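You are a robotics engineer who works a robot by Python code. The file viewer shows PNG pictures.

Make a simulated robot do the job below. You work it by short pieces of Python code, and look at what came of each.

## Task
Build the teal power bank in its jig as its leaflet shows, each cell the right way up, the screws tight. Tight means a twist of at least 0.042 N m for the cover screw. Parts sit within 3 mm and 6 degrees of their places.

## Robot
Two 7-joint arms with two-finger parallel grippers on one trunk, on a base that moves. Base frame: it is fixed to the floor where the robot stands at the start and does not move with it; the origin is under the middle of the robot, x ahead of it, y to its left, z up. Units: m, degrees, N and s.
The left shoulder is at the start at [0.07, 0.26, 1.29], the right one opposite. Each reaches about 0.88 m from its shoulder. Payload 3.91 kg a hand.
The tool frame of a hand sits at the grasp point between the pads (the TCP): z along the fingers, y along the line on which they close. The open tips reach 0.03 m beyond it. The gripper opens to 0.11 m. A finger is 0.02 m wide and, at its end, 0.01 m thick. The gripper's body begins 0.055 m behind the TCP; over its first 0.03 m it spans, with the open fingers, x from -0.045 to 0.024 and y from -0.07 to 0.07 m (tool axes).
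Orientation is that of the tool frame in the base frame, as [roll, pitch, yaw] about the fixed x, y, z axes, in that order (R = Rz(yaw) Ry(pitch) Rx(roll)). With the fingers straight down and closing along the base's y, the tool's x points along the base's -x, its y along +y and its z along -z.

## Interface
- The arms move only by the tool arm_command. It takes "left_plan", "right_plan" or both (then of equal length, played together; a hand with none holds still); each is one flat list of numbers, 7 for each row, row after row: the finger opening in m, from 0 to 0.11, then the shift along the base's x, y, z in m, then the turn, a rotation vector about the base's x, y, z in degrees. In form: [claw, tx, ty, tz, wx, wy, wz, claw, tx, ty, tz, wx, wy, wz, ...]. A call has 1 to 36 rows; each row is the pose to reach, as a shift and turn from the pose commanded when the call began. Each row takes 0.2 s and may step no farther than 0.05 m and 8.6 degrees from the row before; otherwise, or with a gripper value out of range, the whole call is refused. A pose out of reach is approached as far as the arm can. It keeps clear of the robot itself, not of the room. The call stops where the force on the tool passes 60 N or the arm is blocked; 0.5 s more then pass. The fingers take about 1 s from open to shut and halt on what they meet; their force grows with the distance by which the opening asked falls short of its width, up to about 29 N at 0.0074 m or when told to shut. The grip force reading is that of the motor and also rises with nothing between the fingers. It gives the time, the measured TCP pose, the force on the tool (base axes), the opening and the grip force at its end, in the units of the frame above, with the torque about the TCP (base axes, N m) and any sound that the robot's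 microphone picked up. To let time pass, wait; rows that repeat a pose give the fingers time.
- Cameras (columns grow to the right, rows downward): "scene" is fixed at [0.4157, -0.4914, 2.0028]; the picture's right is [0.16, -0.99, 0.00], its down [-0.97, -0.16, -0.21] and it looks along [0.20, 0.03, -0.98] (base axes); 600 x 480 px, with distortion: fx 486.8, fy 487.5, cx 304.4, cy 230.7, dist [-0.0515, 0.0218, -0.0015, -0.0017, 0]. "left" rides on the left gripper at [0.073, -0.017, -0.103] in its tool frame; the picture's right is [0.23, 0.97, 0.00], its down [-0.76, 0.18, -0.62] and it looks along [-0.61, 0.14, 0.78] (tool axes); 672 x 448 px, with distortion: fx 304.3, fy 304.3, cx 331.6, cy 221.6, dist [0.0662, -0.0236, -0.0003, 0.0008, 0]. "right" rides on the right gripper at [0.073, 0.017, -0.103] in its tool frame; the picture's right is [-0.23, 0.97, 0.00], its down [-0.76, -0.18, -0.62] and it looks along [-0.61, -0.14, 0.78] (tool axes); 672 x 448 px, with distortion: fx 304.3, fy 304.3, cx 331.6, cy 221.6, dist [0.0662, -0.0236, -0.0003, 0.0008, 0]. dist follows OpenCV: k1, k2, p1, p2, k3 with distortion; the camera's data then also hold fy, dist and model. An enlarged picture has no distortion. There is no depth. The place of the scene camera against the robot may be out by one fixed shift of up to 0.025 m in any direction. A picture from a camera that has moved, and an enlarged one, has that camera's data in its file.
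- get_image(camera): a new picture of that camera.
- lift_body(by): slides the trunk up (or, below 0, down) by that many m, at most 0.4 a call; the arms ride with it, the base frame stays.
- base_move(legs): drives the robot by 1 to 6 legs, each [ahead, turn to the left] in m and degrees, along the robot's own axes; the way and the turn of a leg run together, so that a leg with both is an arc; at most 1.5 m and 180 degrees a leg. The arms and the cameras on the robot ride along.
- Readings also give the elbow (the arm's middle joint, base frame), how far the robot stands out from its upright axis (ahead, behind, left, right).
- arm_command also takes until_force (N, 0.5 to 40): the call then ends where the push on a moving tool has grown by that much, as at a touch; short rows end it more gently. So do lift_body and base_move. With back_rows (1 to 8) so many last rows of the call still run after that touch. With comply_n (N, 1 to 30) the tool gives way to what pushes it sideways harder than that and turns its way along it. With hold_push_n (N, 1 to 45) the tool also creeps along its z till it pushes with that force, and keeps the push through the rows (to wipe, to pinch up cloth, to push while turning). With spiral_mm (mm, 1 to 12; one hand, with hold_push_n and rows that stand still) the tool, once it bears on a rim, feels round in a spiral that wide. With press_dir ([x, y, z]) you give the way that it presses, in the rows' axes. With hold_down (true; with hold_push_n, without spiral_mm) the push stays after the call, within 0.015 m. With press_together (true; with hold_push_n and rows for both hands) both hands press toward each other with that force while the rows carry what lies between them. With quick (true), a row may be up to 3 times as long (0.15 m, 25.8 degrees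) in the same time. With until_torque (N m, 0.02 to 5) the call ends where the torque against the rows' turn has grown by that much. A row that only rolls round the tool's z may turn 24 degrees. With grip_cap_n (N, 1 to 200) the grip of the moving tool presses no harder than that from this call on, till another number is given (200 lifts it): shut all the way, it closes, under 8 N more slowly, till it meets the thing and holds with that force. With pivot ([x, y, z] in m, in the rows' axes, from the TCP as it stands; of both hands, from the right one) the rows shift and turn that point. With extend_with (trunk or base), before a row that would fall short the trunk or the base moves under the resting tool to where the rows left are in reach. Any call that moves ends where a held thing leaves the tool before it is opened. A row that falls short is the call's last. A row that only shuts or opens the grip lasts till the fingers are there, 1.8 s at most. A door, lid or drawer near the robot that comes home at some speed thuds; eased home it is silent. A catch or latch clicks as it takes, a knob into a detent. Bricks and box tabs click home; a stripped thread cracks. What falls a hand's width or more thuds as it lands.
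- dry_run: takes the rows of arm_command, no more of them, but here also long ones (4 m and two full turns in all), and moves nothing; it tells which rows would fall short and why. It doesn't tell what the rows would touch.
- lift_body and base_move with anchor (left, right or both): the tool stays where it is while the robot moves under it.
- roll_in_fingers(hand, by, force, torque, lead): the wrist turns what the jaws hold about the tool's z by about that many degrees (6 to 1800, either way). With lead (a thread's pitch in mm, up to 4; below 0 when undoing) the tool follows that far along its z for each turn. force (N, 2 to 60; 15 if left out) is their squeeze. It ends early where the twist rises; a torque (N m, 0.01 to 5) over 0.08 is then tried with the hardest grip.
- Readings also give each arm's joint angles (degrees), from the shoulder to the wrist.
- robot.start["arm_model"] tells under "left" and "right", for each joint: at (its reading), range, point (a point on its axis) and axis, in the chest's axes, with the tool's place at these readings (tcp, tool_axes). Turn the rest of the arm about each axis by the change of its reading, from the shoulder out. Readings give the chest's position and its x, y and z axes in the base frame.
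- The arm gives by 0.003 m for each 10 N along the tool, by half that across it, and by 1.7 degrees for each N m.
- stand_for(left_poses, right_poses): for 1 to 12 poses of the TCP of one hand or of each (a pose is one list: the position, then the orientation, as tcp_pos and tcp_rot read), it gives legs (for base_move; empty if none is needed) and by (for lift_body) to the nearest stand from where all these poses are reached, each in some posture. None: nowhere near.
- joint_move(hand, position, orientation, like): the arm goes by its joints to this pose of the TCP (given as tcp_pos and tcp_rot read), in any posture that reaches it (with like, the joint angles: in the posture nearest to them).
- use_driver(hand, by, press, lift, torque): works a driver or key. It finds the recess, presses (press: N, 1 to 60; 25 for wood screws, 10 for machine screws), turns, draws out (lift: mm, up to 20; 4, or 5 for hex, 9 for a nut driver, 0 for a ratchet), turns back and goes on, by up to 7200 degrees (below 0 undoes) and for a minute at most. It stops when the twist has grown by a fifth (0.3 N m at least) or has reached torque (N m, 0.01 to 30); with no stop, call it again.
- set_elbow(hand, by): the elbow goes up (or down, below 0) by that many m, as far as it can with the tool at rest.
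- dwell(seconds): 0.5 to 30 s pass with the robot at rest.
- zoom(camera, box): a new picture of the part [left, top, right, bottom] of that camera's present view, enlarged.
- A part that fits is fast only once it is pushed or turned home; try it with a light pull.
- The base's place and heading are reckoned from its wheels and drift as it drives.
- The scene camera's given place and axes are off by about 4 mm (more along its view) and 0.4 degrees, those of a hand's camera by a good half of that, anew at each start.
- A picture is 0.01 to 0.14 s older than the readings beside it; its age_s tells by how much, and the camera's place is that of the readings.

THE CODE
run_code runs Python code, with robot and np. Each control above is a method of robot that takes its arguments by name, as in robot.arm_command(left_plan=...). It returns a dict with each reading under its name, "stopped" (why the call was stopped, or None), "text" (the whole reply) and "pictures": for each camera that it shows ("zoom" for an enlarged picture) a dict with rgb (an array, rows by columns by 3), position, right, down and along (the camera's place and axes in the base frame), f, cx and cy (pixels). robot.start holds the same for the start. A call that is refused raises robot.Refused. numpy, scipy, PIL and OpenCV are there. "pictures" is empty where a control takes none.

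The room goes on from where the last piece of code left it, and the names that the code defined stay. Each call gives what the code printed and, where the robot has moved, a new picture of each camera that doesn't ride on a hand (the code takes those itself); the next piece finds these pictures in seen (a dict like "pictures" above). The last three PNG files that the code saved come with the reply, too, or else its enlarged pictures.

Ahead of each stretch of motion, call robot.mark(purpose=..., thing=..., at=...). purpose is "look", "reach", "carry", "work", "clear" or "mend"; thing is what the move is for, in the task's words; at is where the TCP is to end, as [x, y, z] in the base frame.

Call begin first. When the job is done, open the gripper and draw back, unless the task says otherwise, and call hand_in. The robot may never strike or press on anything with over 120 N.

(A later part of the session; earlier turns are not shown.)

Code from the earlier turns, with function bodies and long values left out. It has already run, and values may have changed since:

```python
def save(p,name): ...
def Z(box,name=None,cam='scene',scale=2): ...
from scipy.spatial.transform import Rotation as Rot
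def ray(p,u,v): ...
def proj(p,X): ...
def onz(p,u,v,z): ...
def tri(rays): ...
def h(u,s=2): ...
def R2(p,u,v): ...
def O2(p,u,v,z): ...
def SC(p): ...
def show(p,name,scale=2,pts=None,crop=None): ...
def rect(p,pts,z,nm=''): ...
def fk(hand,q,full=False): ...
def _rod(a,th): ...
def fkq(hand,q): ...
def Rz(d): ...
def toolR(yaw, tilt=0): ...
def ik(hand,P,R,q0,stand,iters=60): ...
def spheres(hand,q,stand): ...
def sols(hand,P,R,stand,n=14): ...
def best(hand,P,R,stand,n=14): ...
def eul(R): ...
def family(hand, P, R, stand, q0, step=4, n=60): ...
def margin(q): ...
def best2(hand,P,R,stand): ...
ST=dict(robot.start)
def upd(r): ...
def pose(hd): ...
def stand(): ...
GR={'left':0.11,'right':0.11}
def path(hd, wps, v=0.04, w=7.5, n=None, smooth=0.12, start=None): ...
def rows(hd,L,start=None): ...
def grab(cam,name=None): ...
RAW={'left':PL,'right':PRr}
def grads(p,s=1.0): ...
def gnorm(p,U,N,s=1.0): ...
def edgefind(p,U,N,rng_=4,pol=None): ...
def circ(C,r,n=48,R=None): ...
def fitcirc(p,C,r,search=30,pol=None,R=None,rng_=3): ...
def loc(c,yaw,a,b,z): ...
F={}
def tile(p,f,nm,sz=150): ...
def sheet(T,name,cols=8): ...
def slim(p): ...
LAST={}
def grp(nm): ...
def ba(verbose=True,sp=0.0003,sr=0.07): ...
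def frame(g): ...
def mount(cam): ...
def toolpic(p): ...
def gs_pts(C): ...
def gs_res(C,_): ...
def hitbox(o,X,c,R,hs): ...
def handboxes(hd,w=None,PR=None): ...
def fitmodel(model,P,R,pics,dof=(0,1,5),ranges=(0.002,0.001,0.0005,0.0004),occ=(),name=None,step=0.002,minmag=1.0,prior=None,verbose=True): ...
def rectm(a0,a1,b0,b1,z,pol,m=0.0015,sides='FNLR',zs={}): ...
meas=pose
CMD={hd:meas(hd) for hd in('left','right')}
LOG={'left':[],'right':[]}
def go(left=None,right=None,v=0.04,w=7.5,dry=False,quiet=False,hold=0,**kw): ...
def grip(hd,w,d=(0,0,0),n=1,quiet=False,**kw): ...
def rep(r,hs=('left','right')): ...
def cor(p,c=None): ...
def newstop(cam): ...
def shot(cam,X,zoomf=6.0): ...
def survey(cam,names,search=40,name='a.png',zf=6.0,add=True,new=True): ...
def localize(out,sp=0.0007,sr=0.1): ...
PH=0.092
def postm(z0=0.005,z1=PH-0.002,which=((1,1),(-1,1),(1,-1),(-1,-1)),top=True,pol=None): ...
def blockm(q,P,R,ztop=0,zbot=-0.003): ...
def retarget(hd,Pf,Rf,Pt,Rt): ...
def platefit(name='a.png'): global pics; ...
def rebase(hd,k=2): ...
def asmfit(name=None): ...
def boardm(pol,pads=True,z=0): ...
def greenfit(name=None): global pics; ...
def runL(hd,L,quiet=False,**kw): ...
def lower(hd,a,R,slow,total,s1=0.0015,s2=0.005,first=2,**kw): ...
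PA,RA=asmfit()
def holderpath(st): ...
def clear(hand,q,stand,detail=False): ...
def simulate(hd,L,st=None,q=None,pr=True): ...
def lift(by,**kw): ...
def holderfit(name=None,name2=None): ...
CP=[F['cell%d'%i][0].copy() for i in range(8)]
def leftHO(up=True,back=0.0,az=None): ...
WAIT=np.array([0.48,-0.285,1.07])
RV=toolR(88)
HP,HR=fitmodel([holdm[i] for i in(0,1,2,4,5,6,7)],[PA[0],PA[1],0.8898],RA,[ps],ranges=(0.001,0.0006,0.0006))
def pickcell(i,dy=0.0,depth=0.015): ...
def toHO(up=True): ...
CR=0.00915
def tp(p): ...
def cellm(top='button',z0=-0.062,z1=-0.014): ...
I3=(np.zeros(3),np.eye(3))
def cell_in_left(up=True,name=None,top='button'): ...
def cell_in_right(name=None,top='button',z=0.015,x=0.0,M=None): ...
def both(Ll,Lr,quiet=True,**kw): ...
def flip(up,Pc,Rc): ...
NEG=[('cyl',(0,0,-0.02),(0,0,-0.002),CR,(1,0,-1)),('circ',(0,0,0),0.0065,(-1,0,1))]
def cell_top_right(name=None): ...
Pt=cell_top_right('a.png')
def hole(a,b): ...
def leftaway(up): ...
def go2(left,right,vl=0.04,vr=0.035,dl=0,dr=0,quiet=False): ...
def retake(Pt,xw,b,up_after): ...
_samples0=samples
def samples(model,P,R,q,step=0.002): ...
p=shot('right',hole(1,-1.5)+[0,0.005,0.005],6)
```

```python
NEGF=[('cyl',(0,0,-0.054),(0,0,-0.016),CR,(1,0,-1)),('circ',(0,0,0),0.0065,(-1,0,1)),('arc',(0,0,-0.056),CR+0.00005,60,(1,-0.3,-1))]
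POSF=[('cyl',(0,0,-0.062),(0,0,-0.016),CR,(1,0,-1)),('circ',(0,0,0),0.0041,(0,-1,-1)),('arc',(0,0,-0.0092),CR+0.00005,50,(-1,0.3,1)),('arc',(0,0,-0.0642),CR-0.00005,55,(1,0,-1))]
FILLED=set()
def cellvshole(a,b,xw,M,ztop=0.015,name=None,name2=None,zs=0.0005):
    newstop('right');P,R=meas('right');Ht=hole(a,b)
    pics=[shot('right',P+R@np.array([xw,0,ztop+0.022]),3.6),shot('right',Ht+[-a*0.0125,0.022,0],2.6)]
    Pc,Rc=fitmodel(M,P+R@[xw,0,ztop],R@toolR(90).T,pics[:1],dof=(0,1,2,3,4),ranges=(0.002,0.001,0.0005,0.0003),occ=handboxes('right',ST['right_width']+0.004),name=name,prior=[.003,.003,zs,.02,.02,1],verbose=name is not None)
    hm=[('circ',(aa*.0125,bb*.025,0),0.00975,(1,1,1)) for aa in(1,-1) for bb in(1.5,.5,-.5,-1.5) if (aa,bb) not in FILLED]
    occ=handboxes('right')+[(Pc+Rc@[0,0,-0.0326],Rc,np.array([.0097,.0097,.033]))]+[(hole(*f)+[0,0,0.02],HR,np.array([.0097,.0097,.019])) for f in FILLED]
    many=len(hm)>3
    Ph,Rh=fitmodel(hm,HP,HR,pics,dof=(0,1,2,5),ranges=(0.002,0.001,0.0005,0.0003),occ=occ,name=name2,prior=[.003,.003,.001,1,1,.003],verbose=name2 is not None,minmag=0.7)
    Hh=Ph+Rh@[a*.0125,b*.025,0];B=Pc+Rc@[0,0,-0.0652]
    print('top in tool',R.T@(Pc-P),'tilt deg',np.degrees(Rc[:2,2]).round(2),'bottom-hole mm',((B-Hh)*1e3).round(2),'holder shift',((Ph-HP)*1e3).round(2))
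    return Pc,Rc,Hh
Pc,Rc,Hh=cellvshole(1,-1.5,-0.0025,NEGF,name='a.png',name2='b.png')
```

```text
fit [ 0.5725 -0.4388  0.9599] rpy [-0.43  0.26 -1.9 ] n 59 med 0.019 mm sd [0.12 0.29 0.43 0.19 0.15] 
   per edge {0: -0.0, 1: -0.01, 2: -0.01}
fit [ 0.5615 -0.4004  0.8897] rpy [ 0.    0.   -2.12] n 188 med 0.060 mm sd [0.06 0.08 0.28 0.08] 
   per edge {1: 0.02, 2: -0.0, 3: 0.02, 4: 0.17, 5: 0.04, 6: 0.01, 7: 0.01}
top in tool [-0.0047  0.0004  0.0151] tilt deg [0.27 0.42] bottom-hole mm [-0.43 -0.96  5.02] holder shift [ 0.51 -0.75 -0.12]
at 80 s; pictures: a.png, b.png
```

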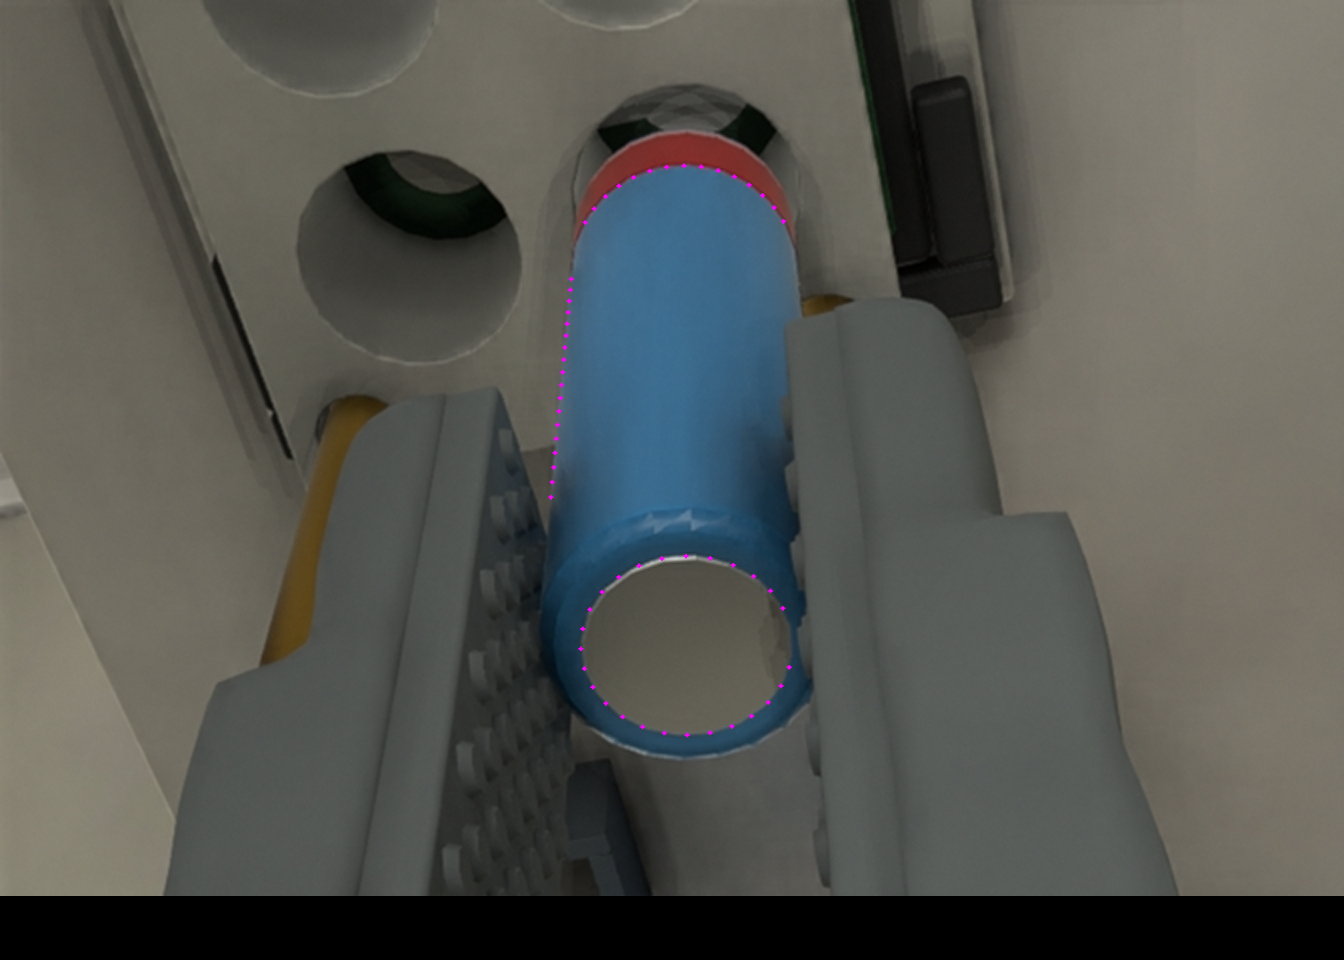

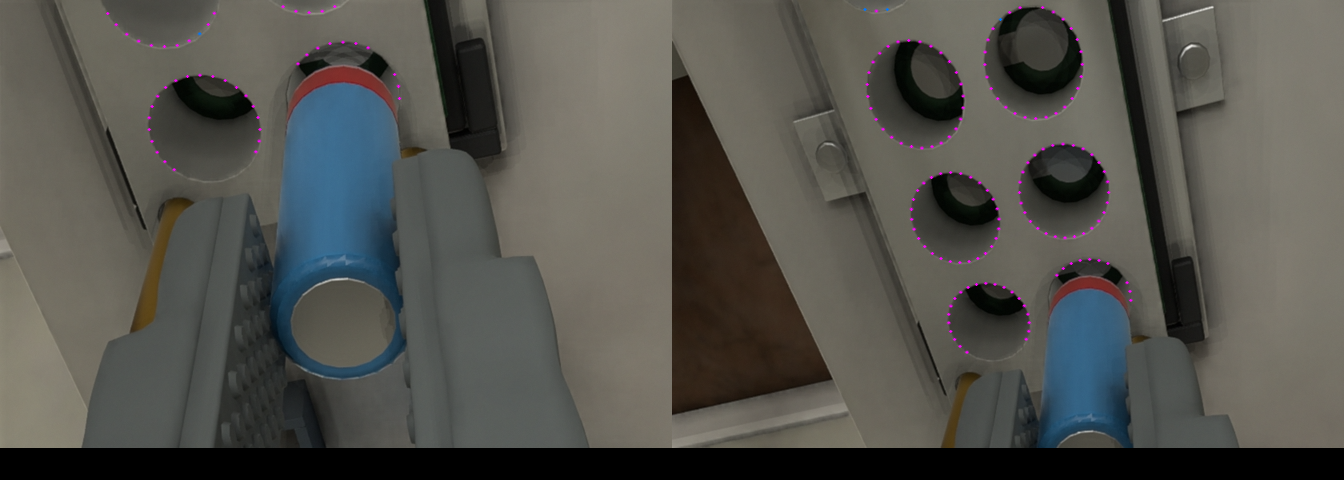

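```python
def insert(Pc,Rc,Hh,total=None,uf=4):
    B=Pc+Rc@[0,0,-0.0652+0.010];d=Hh-B;P,R=CMD['right'];gap=B[2]-0.010-Hh[2]
    a=P+[d[0],d[1],-(gap-0.003)]
    return lower('right',a,R,0.0045,0.003+(0.030 if total is None else total),first=1,until_force=uf)
r=insert(Pc,Rc,Hh)
newstop('right');show(RAW['right'],'a.png')
```

```text
t 82.5 stopped: stopped in row 10 (right hand): the force on the tool changed by as much as was asked; the commanded pose now lies on the row's line, as far along as the tool got
  right [0.5721, -0.4341, 0.9425] [-179.9, -0.5, 88.1] F [-0.2, 1.1, 0.5] M [0.04, 0.0, -0.01] w 0.0172 g 25.4
     q [95.3, 34.5, -123.4, 114.8, -59.9, -7.9, -110.5] {'shelf': 0.147, 'back': 0.293, 'wall': 0.15, 'bench': 0.145}
at 82 s; pictures: scene, a.png
```

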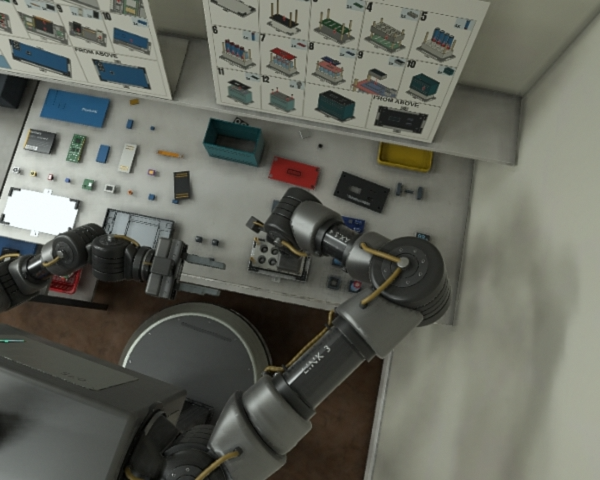

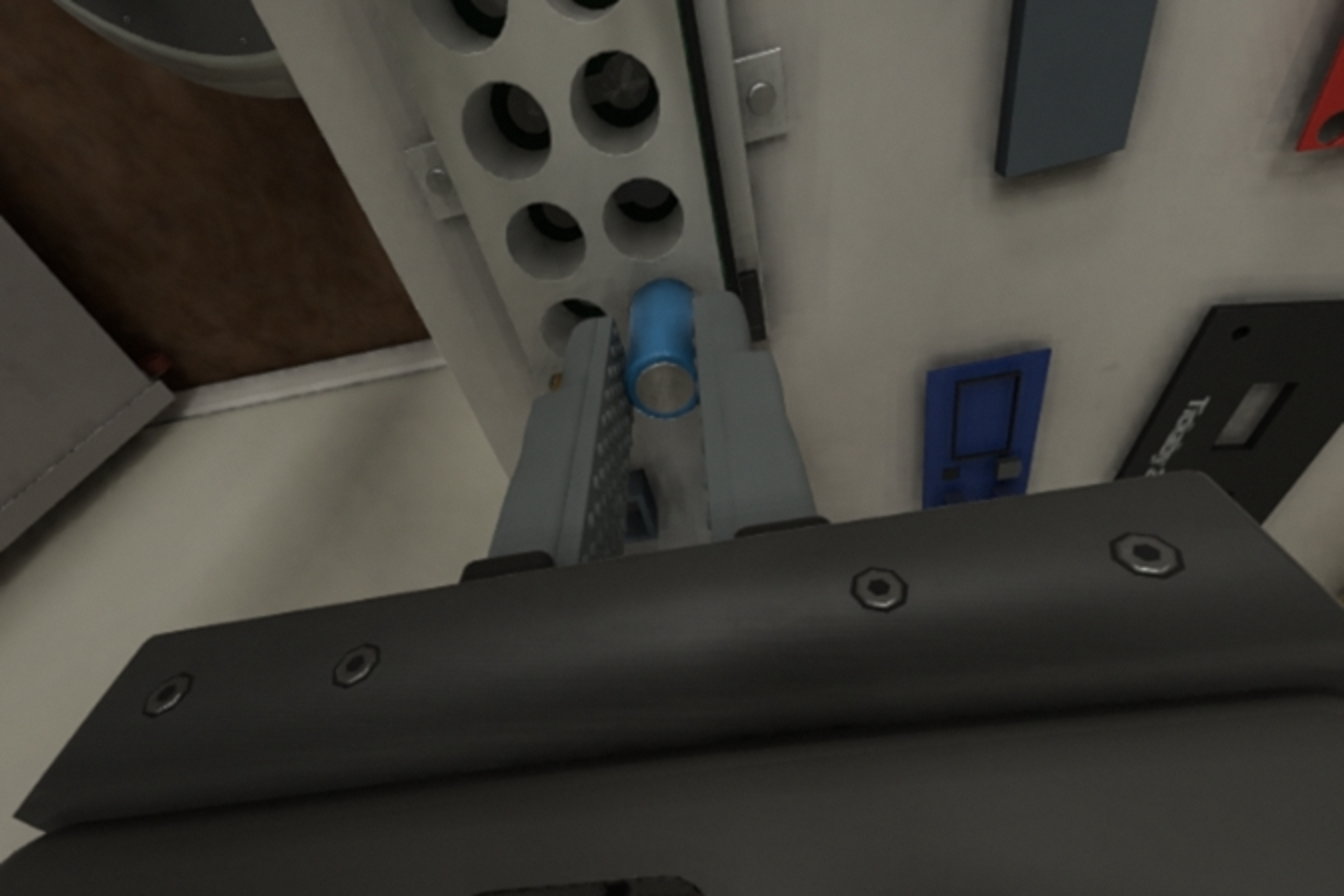

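```python
def cell_in_left(up=True,name=None):
    P,R=meas('left');Rc=np.array([[0,0,1],[0,-1,0],[1,0,0.]]);Pc=np.array([0.0325,0,0.016])
    pics=[tp(shot('left',P+R@np.array([x,0,0.015]),3)) for x in (0.018,-0.015)]
    M=cellm('button') if up else [('cyl',(0,0,-0.048),(0,0,-0.003),CR,(1,0,-1)),('circ',(0,0,0),0.0065,(-1,0,1))]
    Pc,Rc=fitmodel(M,Pc,Rc,pics,dof=(0,1,2,4,5),ranges=(0.004,0.002,0.0008,0.0004),occ=handboxes('left',PR=I3),name=name,prior=[.005,.005,.005,1,.03,.03],verbose=False)
    print('left frame: centre',Pc-Rc[:,2]*0.0325,'axis',Rc[:,2]);return Pc,Rc
def release_and_pick(i,dy=0.0,depth=0.015,Rp=None):
    Rp=RV if Rp is None else Rp
    P=CMD['right'][0];G=CP[i]+[0,dy,0.03-depth]
    robot.mark(purpose='clear',thing='cell',at=[P[0],P[1],1.0])
    grip('right',0.027,quiet=True)
    robot.mark(purpose='reach',thing='cell',at=list(G))
    W=[([P[0],P[1],0.998],None,None),([G[0],G[1]+0.012,0.992],Rp,0.031),(G+[0,0,0.035],None,None),(G,None,None)]
    q=simulate('right',path('right',W,0.028,start=CMD['right']),pr=False);c=clear('right',q,stand(),True);assert c['wall']>0.015 and margin(q)>3,(q,c)
    r=go(right=W,v=0.028,quiet=True);assert r['stopped'] is None
    print('meas-cmd',LOG['right'][-1].round(2))
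    r=grip('right',0.008,n=2);assert 0.015<ST['right_width']<0.02 and ST['right_grip_force']>15
FILLED.add((1,-1.5))
rebase('left',2)
release_and_pick(0)
r=toHO(False);newstop('left');newstop('right')
Pc,Rc=cell_in_left(False,'a.png')
```

```text
meas-cmd [-0.67 -0.39  1.35  0.6  -0.02  0.1 ]
t 86.6 stopped: None
  right [0.5801, -0.536, 0.9311] [-180.0, -0.6, 88.1] F [0.9, 0.2, 0.3] M [-0.01, 0.03, 0.0] w 0.0169 g 26.2
     q [93.2, 47.0, -122.0, 105.6, -60.4, -5.2, -130.7] {'shelf': 0.144, 'back': 0.286, 'wall': 0.091, 'bench': 0.133}
left meas-cmd [-0.82 -0.29 -0.9   0.03  0.2   0.2 ]
right meas-cmd [-1.8   0.1   0.3   0.6  -0.02  0.1 ]
t 89.1 stopped: None
  left [0.5547, -0.4453, 1.0691] [-97.6, 89.8, 170.6] F [-0.7, 0.1, 0.6] M [0.02, -0.02, 0.0] w 0.0402 g 0.0
     q [28.4, -9.5, -49.2, 86.5, -33.9, -9.9, 25.2] {'shelf': 0.171, 'back': 0.314, 'wall': 0.441, 'bench': 0.095}
  right [0.5532, -0.4599, 1.1178] [-180.0, -0.6, 88.1] F [0.3, 0.6, -0.6] M [-0.01, 0.02, 0.01] w 0.0169 g 26.1
     q [118.2, 42.8, -116.0, 127.1, -72.5, 12.8, -105.6] {'shelf': 0.169, 'back': 0.315, 'wall': 0.115, 'bench': 0.321}
left frame: centre [-0.0011 -0.0001  0.0161] axis [ 0.9999  0.0105 -0.0038]
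at 89 s; pictures: scene, a.png
```

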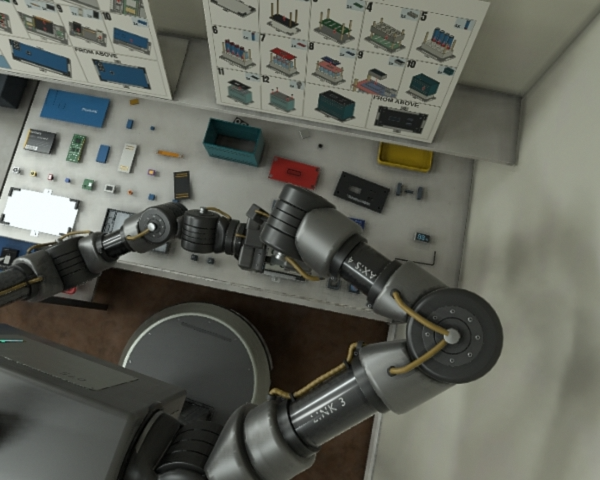

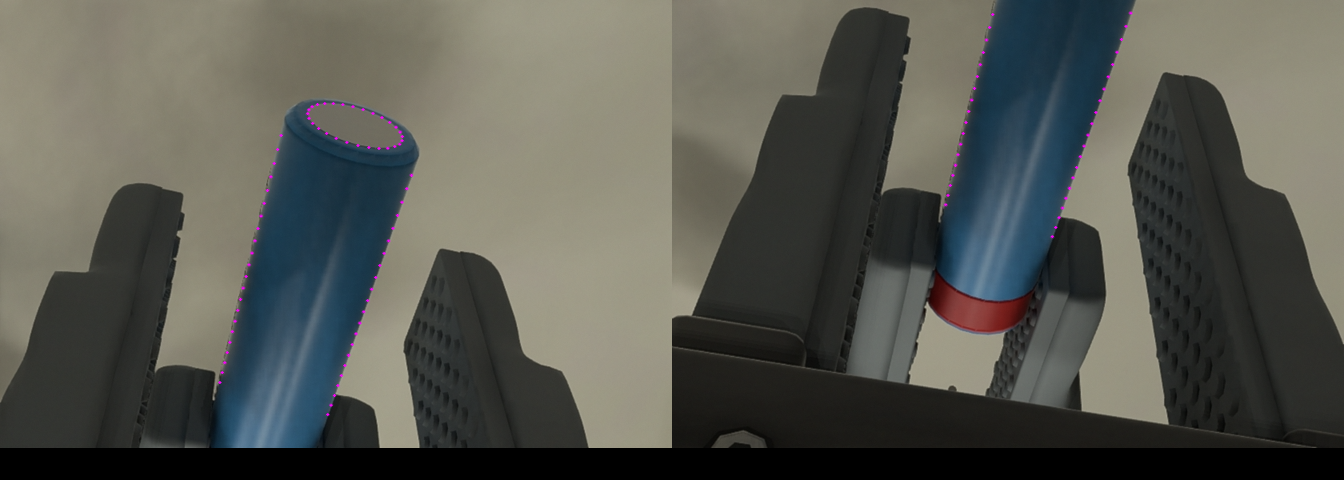

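```python
flip(False,Pc,Rc)
Pt=cell_top_right()
assert abs(Pt[0])<0.004 and abs(Pt[1])<0.004 and abs(Pt[2]-0.045)<0.004
retake(Pt,0.0,-0.5,True)
Pc,Rc,Hh=cellvshole(1,-0.5,0.0,NEGF,name='a.png',name2='b.png')
```

```text
t 90.0 stopped: None
  left [0.555, -0.4458, 1.0694] [-131.7, 89.9, 136.4] F [-0.9, 0.7, 0.3] M [-0.01, -0.07, -0.03] w 0.017 g 26.2
     q [28.4, -9.5, -49.2, 86.8, -34.0, -10.2, 25.4] {'shelf': 0.172, 'back': 0.315, 'wall': 0.441, 'bench': 0.095}
  right [0.5533, -0.4603, 1.1178] [-180.0, -0.6, 88.1] F [1.2, -0.9, 0.0] M [0.02, -0.03, 0.01] w 0.0169 g 25.6
     q [118.2, 42.8, -116.0, 127.1, -72.5, 12.7, -105.6] {'shelf': 0.169, 'back': 0.315, 'wall': 0.115, 'bench': 0.321}
t 93.6 stopped: None
  left [0.5544, -0.4448, 1.0713] [-20.8, -89.8, 108.6] F [-0.3, -0.1, -1.6] M [0.01, 0.04, 0.01] w 0.017 g 26.6
     q [54.6, -0.3, -92.1, 88.5, 6.3, -4.5, -125.6] {'shelf': 0.164, 'back': 0.31, 'wall': 0.441, 'bench': 0.163}
  right [0.5536, -0.46, 1.1462] [-180.0, -0.6, 88.1] F [0.5, -0.2, 0.3] M [0.0, 0.01, 0.0] w 0.0297 g 0.1
     q [124.0, 42.2, -117.8, 126.9, -71.7, 17.5, -105.7] {'shelf': 0.169, 'back': 0.315, 'wall': 0.119, 'bench': 0.35}
right frame: top [-0.0009 -0.0012  0.0439]
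t 95.5 stopped: None
  left [0.5548, -0.445, 1.0709] [53.7, -89.7, 34.3] F [2.3, -0.4, -0.4] M [0.04, 0.06, -0.01] w 0.017 g 26.6
     q [54.5, -0.3, -92.0, 88.5, 6.2, -4.5, -125.4] {'shelf': 0.165, 'back': 0.31, 'wall': 0.441, 'bench': 0.162}
  right [0.5542, -0.4605, 1.1169] [180.0, -0.1, 88.1] F [-1.6, -1.1, -0.1] M [-0.04, 0.02, 0.02] w 0.0168 g 25.9
     q [120.0, 42.0, -118.7, 127.2, -70.6, 12.9, -105.5] {'shelf': 0.17, 'back': 0.316, 'wall': 0.118, 'bench': 0.321}
left meas-cmd [-0.8  -1.7   1.4  -0.14  0.26 -0.2 ]
right meas-cmd [ 1.46  1.3  -0.5  -0.   -0.    0.1 ]
t 99.1 stopped: None
  left [0.4792, -0.2867, 1.0714] [59.6, -89.7, 28.2] F [-0.6, -0.4, -0.5] M [-0.02, -0.01, 0.01] w 0.04 g 0.0
     q [47.9, 22.0, -96.6, 122.0, 11.4, -14.6, -136.6] {'shelf': 0.188, 'back': 0.331, 'wall': 0.598, 'bench': 0.15}
  right [0.5745, -0.4113, 0.9743] [180.0, 0.0, 88.1] F [0.2, -0.5, 0.1] M [-0.01, 0.01, -0.02] w 0.0168 g 25.7
     q [100.1, 31.3, -123.1, 118.3, -61.4, -4.9, -104.0] {'shelf': 0.15, 'back': 0.296, 'wall': 0.167, 'bench': 0.178}
fit [ 0.5729 -0.4135  0.9595] rpy [ 0.11 -0.08 -1.9 ] n 59 med 0.025 mm sd [0.12 0.28 0.45 0.2  0.15] 
   per edge {0: 0.01, 1: 0.04, 2: 0.0}
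fit [ 0.5606 -0.4001  0.8904] rpy [ 0.    0.   -2.22] n 181 med 0.056 mm sd [0.07 0.08 0.29 0.09] 
   per edge {0: 0.02, 1: -0.01, 2: -0.0, 3: 0.07, 4: -0.0, 5: 0.02}
top in tool [-0.0022 -0.0015  0.0148] tilt deg [-0.08 -0.11] bottom-hole mm [ 0.36 -0.27  3.87] holder shift [-0.39 -0.49  0.64]
at 99 s; pictures: scene, a.png, b.png
```

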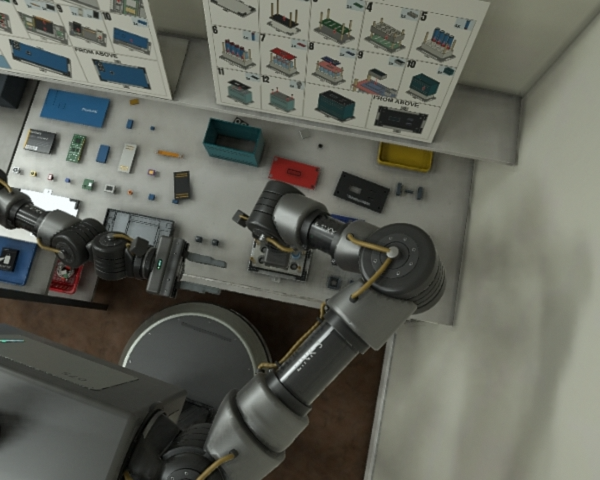

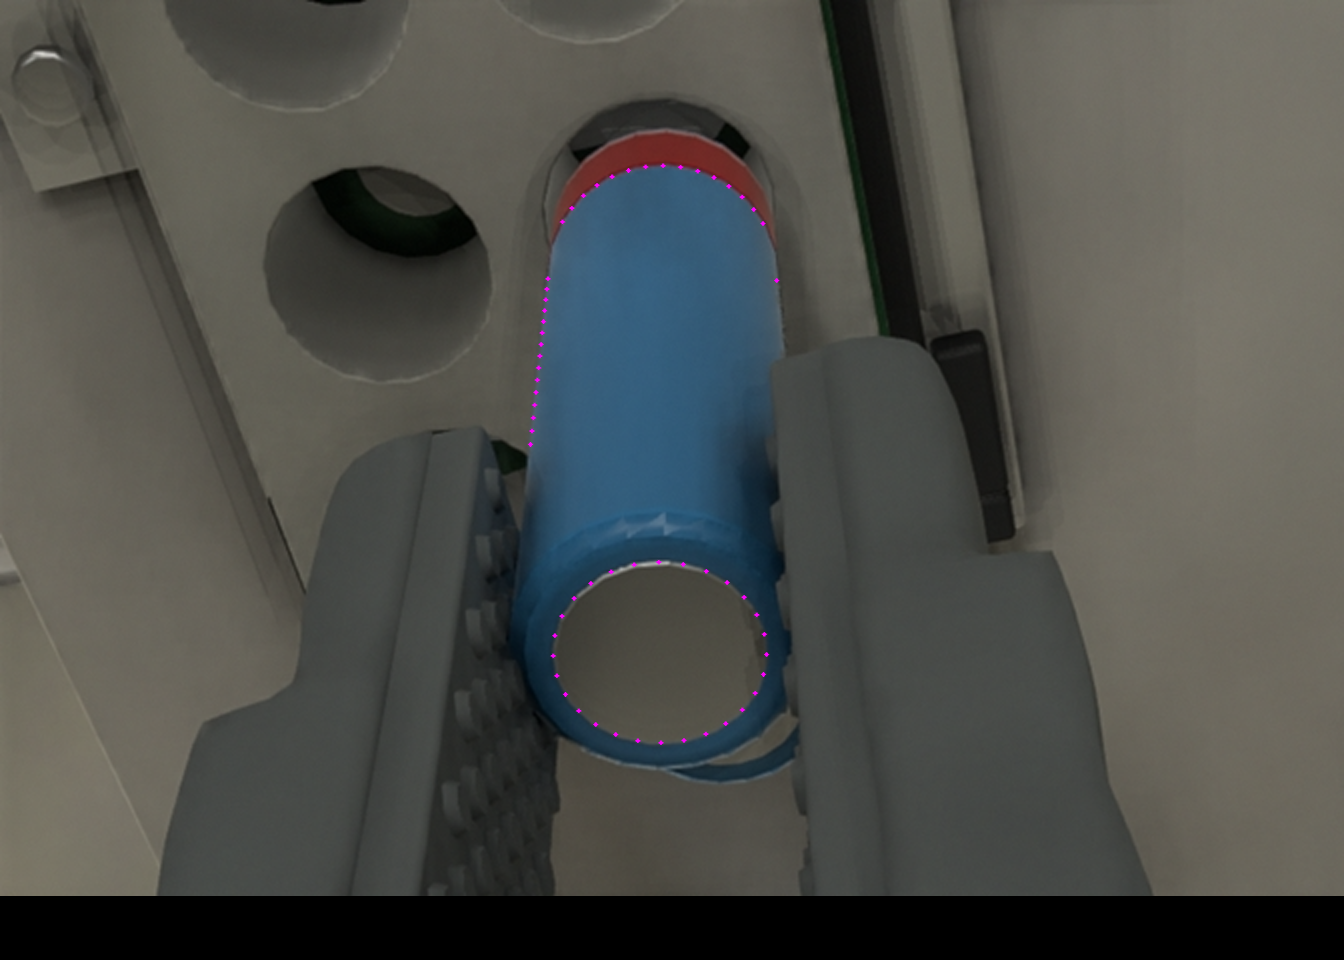

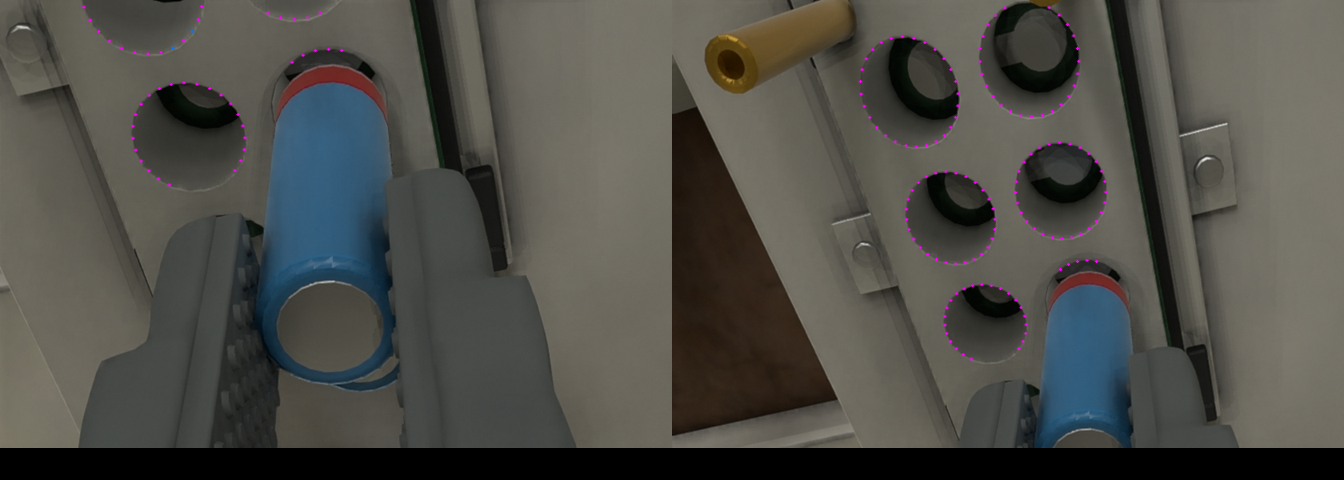

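```python
r=insert(Pc,Rc,Hh);assert ST['right_tcp_pos'][2]<0.945
FILLED.add((1,-0.5))
def flipcycle(i,up,b,xw):
    release_and_pick(i)
    toHO(up);newstop('left');newstop('right')
    Pc,Rc=cell_in_left(up);c=Pc-Rc[:,2]*0.0325;assert abs(c[0])<0.004 and abs(c[1])<0.005 and abs(c[2]-0.016)<0.005
    flip(up,Pc,Rc)
    Pt=cell_top_right();assert abs(Pt[0])<0.004 and abs(Pt[1])<0.004 and abs(Pt[2]-0.045)<0.004
    retake(Pt,xw,b,not up)
    return cellvshole(1,b,xw,NEGF,name='a.png',name2='b.png')
Pc,Rc,Hh=flipcycle(5,True,0.5,0.0)
```

```text
right meas-cmd [ 0.4   1.9   0.77 -0.   -0.    0.1 ]
t 101.5 stopped: None
  right [0.5731, -0.4104, 0.9417] [180.0, 0.0, 88.1] F [0.0, -0.5, 1.3] M [-0.04, 0.0, 0.01] w 0.0168 g 25.7
     q [95.7, 30.6, -124.0, 115.4, -59.6, -8.3, -106.1] {'shelf': 0.147, 'back': 0.293, 'wall': 0.171, 'bench': 0.146}
meas-cmd [ 2.09  2.25 -0.83  0.39 -0.21  0.2 ]
t 106.3 stopped: None
  right [0.5263, -0.5816, 0.9288] [179.8, -0.4, 88.2] F [0.1, 0.1, -0.2] M [-0.02, 0.01, 0.02] w 0.017 g 26.0
     q [93.8, 58.2, -123.3, 111.6, -60.8, -8.6, -136.7] {'shelf': 0.198, 'back': 0.341, 'wall': 0.049, 'bench': 0.133}
left meas-cmd [-0.62  0.61 -0.2  -0.11  0.17 -0.4 ]
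right meas-cmd [-0.5   2.2  -0.6   0.3   0.09  0.1 ]
t 109.0 stopped: None
  left [0.5549, -0.4444, 1.0698] [54.4, -89.8, 33.2] F [-0.3, 0.1, 1.1] M [0.0, 0.01, 0.0] w 0.04 g 0.1
     q [54.7, -0.3, -92.2, 88.5, 6.2, -4.3, -125.2] {'shelf': 0.165, 'back': 0.31, 'wall': 0.439, 'bench': 0.162}
  right [0.5545, -0.4578, 1.1169] [-179.9, -0.3, 88.1] F [-0.4, 0.2, -0.8] M [-0.01, 0.01, 0.0] w 0.017 g 26.1
     q [119.7, 41.7, -118.4, 126.9, -70.5, 13.0, -105.2] {'shelf': 0.169, 'back': 0.315, 'wall': 0.119, 'bench': 0.32}
left frame: centre [-0.0002 -0.0009  0.0145] axis [ 0.9999 -0.0102 -0.0052]
t 110.1 stopped: None
  left [0.5556, -0.4467, 1.0697] [55.8, -89.8, 32.0] F [-0.3, 0.0, 0.1] M [-0.02, -0.03, 0.03] w 0.0172 g 26.4
     q [54.8, -0.3, -92.2, 88.1, 6.2, -4.0, -125.1] {'shelf': 0.164, 'back': 0.31, 'wall': 0.439, 'bench': 0.162}
  right [0.5547, -0.4581, 1.1168] [-179.9, -0.3, 88.1] F [0.2, -0.5, -0.9] M [0.01, -0.01, -0.01] w 0.017 g 26.4
     q [119.7, 41.7, -118.4, 126.9, -70.5, 12.9, -105.3] {'shelf': 0.169, 'back': 0.315, 'wall': 0.119, 'bench': 0.32}
t 113.7 stopped: None
  left [0.5554, -0.4465, 1.0693] [-37.3, 89.6, -129.2] F [-0.1, 0.4, 0.0] M [0.02, 0.02, -0.03] w 0.0172 g 25.4
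     q [28.1, -9.8, -48.7, 86.5, -34.2, -10.1, 25.0] {'shelf': 0.172, 'back': 0.315, 'wall': 0.439, 'bench': 0.094}
  right [0.5546, -0.4586, 1.1465] [-179.9, -0.3, 88.1] F [-0.1, 0.5, 0.9] M [-0.03, -0.02, -0.01] w 0.0301 g 0.1
     q [123.4, 42.1, -116.7, 126.6, -72.7, 17.6, -105.7] {'shelf': 0.169, 'back': 0.315, 'wall': 0.118, 'bench': 0.35}
right frame: top [ 0.0012 -0.0005  0.0448]
t 116.0 stopped: None
  left [0.5554, -0.4466, 1.0697] [13.3, 89.7, -78.5] F [-0.7, -0.6, 1.4] M [0.03, 0.04, -0.01] w 0.0172 g 25.7
     q [28.2, -9.8, -48.8, 86.8, -34.1, -10.4, 25.0] {'shelf': 0.172, 'back': 0.314, 'wall': 0.441, 'bench': 0.092}
  right [0.5541, -0.4581, 1.117] [-179.8, -0.3, 88.1] F [1.0, 0.7, 1.1] M [-0.02, -0.03, -0.03] w 0.017 g 26.1
     q [120.3, 41.5, -118.8, 127.0, -70.3, 13.4, -105.1] {'shelf': 0.168, 'back': 0.314, 'wall': 0.121, 'bench': 0.32}
left meas-cmd [-2.4  -1.1   0.5   0.3  -0.05  0.2 ]
right meas-cmd [0.83 0.61 0.9  0.31 0.19 0.1 ]
t 120.0 stopped: None
  left [0.4776, -0.2861, 1.0705] [172.0, 89.7, 80.2] F [-0.4, -1.2, -0.1] M [0.01, -0.02, 0.0] w 0.0402 g 0.1
     q [13.2, 10.4, -45.7, 121.9, -38.7, -17.1, 33.9] {'shelf': 0.253, 'back': 0.397, 'wall': 0.597, 'bench': 0.09}
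  right [0.5748, -0.387, 0.9757] [-179.8, -0.3, 88.1] F [0.2, 0.3, -0.1] M [0.02, -0.01, -0.03] w 0.017 g 25.8
     q [98.8, 27.8, -121.4, 117.9, -62.0, -5.1, -100.7] {'shelf': 0.148, 'back': 0.294, 'wall': 0.187, 'bench': 0.178}
fit [ 0.5756 -0.3873  0.9605] rpy [-0.67  0.35 -1.9 ] n 57 med 0.036 mm sd [0.16 0.3  0.48 0.21 0.19] 
   per edge {0: -0.02, 1: -0.05, 2: -0.02}
fit [ 0.5611 -0.3998  0.8896] rpy [ 0.    0.   -2.07] n 123 med 0.061 mm sd [0.12 0.14 0.44 0.12] 
   per edge {0: -0.02, 1: 0.09, 2: 0.03, 3: -0.0}
top in tool [-0.0003  0.0009  0.0152] tilt deg [0.38 0.65] bottom-hole mm [ 1.13 -0.21  5.74] holder shift [ 0.1  -0.19 -0.21]
at 120 s; pictures: scene, a.png, b.png
```

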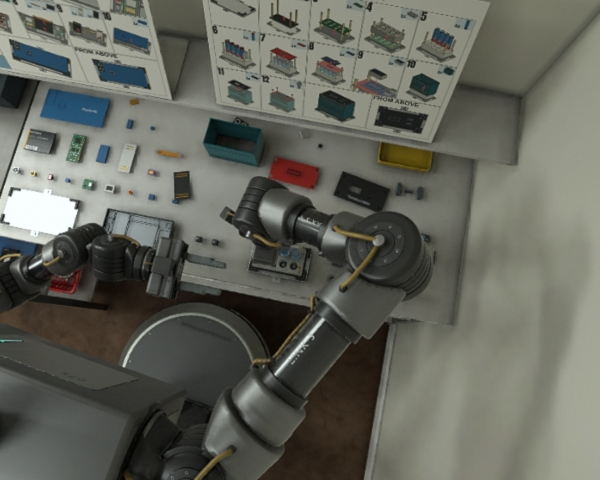

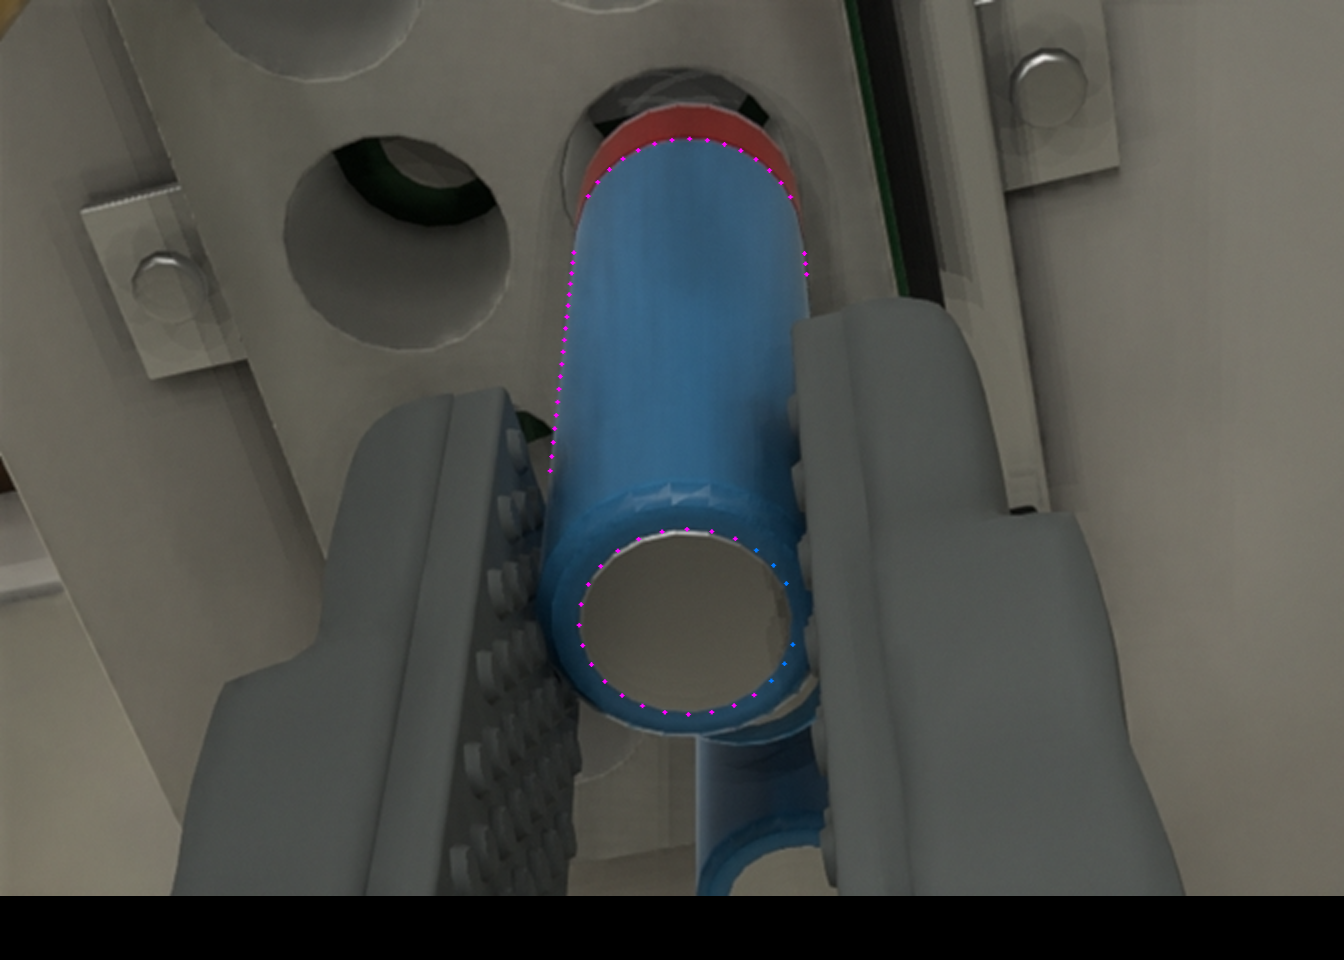

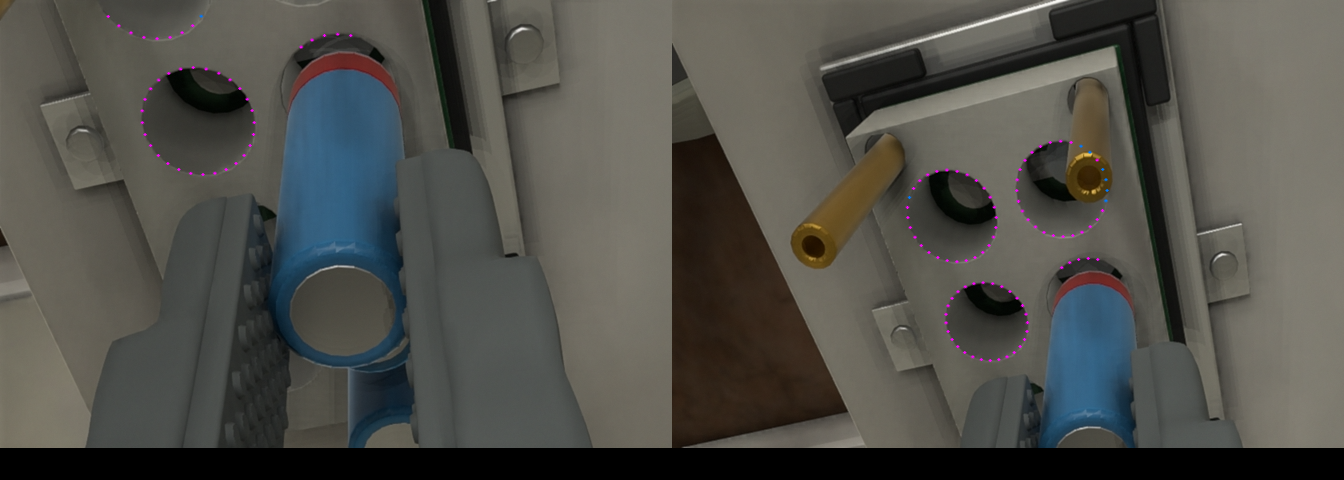

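```python
r=insert(Pc,Rc,Hh);assert ST['right_tcp_pos'][2]<0.945
FILLED.add((1,0.5));rebase('right',3)
def postocc(): return [(PA+RA@[a*.022,b*.053,0.05],RA,np.array([.0042,.0042,.0425])) for a in(1,-1) for b in(1,-1)]
def cellvshole(a,b,xw,M,ztop=0.015,name=None,name2=None,zs=0.0005):
    newstop('right');P,R=meas('right');Ht=hole(a,b)
    pics=[shot('right',P+R@np.array([xw,0,ztop+0.022]),3.6),shot('right',hole(0,1.5)+[0,0.008,0.02] if b>-1 else Ht+[-a*0.0125,0.03,0],2.4)]
    P0=P+R@[xw,0,ztop]
    Pc,Rc=fitmodel(M,P0,R@toolR(90).T,pics[:1],dof=(0,1,2,3,4),ranges=(0.0025,0.0015,0.001,0.0006,0.0005,0.0003),occ=handboxes('right',ST['right_width']+0.004)+postocc(),name=name,prior=[.003,.003,zs,.02,.02,1],verbose=name is not None)
    hm=[('circ',(aa*.0125,bb*.025,0),0.00975,(1,1,1)) for aa in(1,-1) for bb in(1.5,.5,-.5,-1.5) if (aa,bb) not in FILLED]
    hm+=[('seg',(-.026,.058,0),(.026,.058,0),(0,1,0),None),('seg',(-.029,-.04,0),(-.029,.055,0),(-1,0,0),None),('seg',(.029,-.04,0),(.029,.055,0),(1,0,0),(-1,-1,-1))]
    hm+=[('circ',HR.T@(PA+RA@[aa*.022,.053,PH]-HP),0.00172,(1,1,.3)) for aa in(1,-1)]
    occ=handboxes('right')+[(Pc+Rc@[0,0,-0.0326],Rc,np.array([.0097,.0097,.033]))]+[(hole(*f)+[0,0,0.02],HR,np.array([.0097,.0097,.019])) for f in FILLED]+[(c-[0,0,0.002],Rb,hs) for c,Rb,hs in postocc()]
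    Ph,Rh=fitmodel(hm,HP,HR,pics,dof=(0,1,2,5),ranges=(0.0015,0.001,0.0005,0.0003),occ=occ,name=name2,prior=[.003,.003,.001,1,1,.003],verbose=name2 is not None,minmag=0.7)
    Hh=Ph+Rh@[a*.0125,b*.025,0];B=Pc+Rc@[0,0,-0.0652]
    print('top in tool',R.T@(Pc-P),'tilt deg',np.degrees(Rc[:2,2]).round(2),'bottom-hole mm',((B-Hh)*1e3).round(2),'holder shift',((Ph-HP)*1e3).round(2))
    return Pc,Rc,Hh
Pc,Rc,Hh=flipcycle(1,False,1.5,0.0035)
```

```text
t 122.7 stopped: stopped in row 10 (right hand): the force on the tool changed by as much as was asked; the commanded pose now lies on the row's line, as far along as the tool got
  right [0.5732, -0.3875, 0.941] [-179.8, -0.3, 88.1] F [0.1, 0.4, 0.2] M [-0.03, 0.04, 0.03] w 0.017 g 25.6
     q [94.6, 27.5, -122.4, 115.3, -60.4, -8.3, -102.9] {'shelf': 0.146, 'back': 0.292, 'wall': 0.188, 'bench': 0.146}
meas-cmd [ 1.28 -1.28  0.74 -0.3   0.01 -0.3 ]
t 127.5 stopped: None
  right [0.5803, -0.5869, 0.9306] [-180.0, 0.3, 87.7] F [0.3, 0.2, 0.2] M [0.01, 0.01, 0.01] w 0.0173 g 26.6
     q [95.3, 50.9, -125.1, 101.3, -59.1, -2.7, -138.2] {'shelf': 0.149, 'back': 0.286, 'wall': 0.075, 'bench': 0.134}
left meas-cmd [-3.52 -1.79  0.4   0.29 -0.07  0.2 ]
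right meas-cmd [-0.2  -0.5   1.2  -0.3   0.01 -0.3 ]
t 130.2 stopped: None
  left [0.552, -0.4468, 1.0704] [168.7, 89.7, 76.9] F [0.4, -0.3, -0.4] M [0.0, 0.0, 0.04] w 0.0402 g 0.1
     q [28.2, -9.8, -49.2, 87.3, -34.0, -11.2, 25.2] {'shelf': 0.174, 'back': 0.317, 'wall': 0.439, 'bench': 0.093}
  right [0.5548, -0.4605, 1.1187] [-180.0, 0.3, 87.7] F [0.1, 0.9, -1.3] M [0.02, -0.01, 0.05] w 0.0173 g 26.0
     q [119.1, 42.1, -116.8, 127.0, -72.4, 13.0, -104.9] {'shelf': 0.168, 'back': 0.314, 'wall': 0.118, 'bench': 0.321}
left frame: centre [0.0003 0.0039 0.0154] axis [ 1.      0.0017 -0.0003]
t 131.0 stopped: None
  left [0.5562, -0.446, 1.0709] [162.1, 89.7, 70.5] F [-1.9, 0.0, 0.9] M [-0.02, -0.05, -0.02] w 0.0171 g 25.9
     q [28.6, -9.8, -49.0, 86.7, -34.2, -10.7, 25.3] {'shelf': 0.171, 'back': 0.314, 'wall': 0.439, 'bench': 0.093}
  right [0.5554, -0.4614, 1.1179] [179.9, 0.2, 87.7] F [1.4, -0.6, -0.6] M [-0.02, -0.04, -0.01] w 0.0173 g 26.2
     q [119.0, 42.1, -116.7, 127.0, -72.3, 12.9, -104.9] {'shelf': 0.168, 'back': 0.314, 'wall': 0.118, 'bench': 0.321}
t 134.7 stopped: None
  left [0.5564, -0.4456, 1.071] [-41.0, -89.7, 128.7] F [0.4, -0.4, -1.0] M [-0.01, 0.02, -0.02] w 0.0171 g 26.1
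     q [54.7, -0.4, -92.1, 87.9, 6.3, -3.7, -125.6] {'shelf': 0.164, 'back': 0.31, 'wall': 0.439, 'bench': 0.161}
  right [0.5558, -0.4612, 1.1476] [179.9, 0.2, 87.7] F [-0.1, -0.8, -0.7] M [0.02, -0.02, -0.02] w 0.0299 g 0.0
     q [123.9, 41.8, -117.5, 126.6, -72.5, 17.4, -105.3] {'shelf': 0.167, 'back': 0.313, 'wall': 0.12, 'bench': 0.35}
right frame: top [ 0.0018 -0.0015  0.0451]
t 136.9 stopped: None
  left [0.5555, -0.4443, 1.0692] [-30.2, -89.7, 117.7] F [-2.5, 0.5, -0.6] M [-0.03, -0.08, -0.02] w 0.0171 g 26.0
     q [54.8, -0.4, -92.0, 88.1, 6.2, -3.8, -125.5] {'shelf': 0.163, 'back': 0.309, 'wall': 0.44, 'bench': 0.162}
  right [0.5546, -0.4632, 1.1185] [179.9, 0.3, 87.7] F [2.7, -1.0, -0.5] M [-0.04, -0.09, 0.01] w 0.0169 g 26.4
     q [120.9, 41.9, -119.6, 127.1, -70.3, 13.0, -105.2] {'shelf': 0.169, 'back': 0.315, 'wall': 0.119, 'bench': 0.322}
left meas-cmd [-4.1  -0.5   0.1  -0.33 -0.23 -0.5 ]
right meas-cmd [-0.69 -1.57  1.5  -0.2   0.11 -0.3 ]
t 140.7 stopped: None
  left [0.4759, -0.2855, 1.0701] [-36.8, -89.6, 124.3] F [-0.5, -0.7, 0.0] M [0.02, -0.01, 0.0] w 0.0402 g 0.1
     q [47.9, 22.0, -97.2, 122.1, 11.9, -14.2, -137.4] {'shelf': 0.189, 'back': 0.332, 'wall': 0.598, 'bench': 0.148}
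  right [0.5741, -0.3677, 0.9763] [-179.9, 0.2, 87.7] F [-0.3, -0.5, 0.5] M [0.02, 0.0, -0.05] w 0.0169 g 25.9
     q [99.8, 24.2, -122.0, 118.5, -61.4, -4.7, -96.3] {'shelf': 0.151, 'back': 0.297, 'wall': 0.208, 'bench': 0.179}
fit [ 0.5733 -0.3629  0.9611] rpy [-0.25 -0.06 -2.3 ] n 54 med 0.033 mm sd [0.15 0.28 0.46 0.2  0.2 ] 
   per edge {0: -0.01, 1: -0.06, 2: 0.0}
fit [ 0.5597 -0.3999  0.8885] rpy [ 0.    0.   -2.19] n 197 med 0.088 mm sd [0.09 0.09 0.21 0.09] 
   per edge {0: 0.33, 1: -0.07, 2: -0.19, 4: -0.29, 5: -0.21, 6: 0.3, 7: -0.01, 8: -0.03, 9: 0.02}
top in tool [ 0.0049 -0.0009  0.0152] tilt deg [-0.05  0.25] bottom-hole mm [-0.2  -0.21  7.41] holder shift [-1.35 -0.31 -1.3 ]
at 141 s; pictures: scene, a.png, b.png
```

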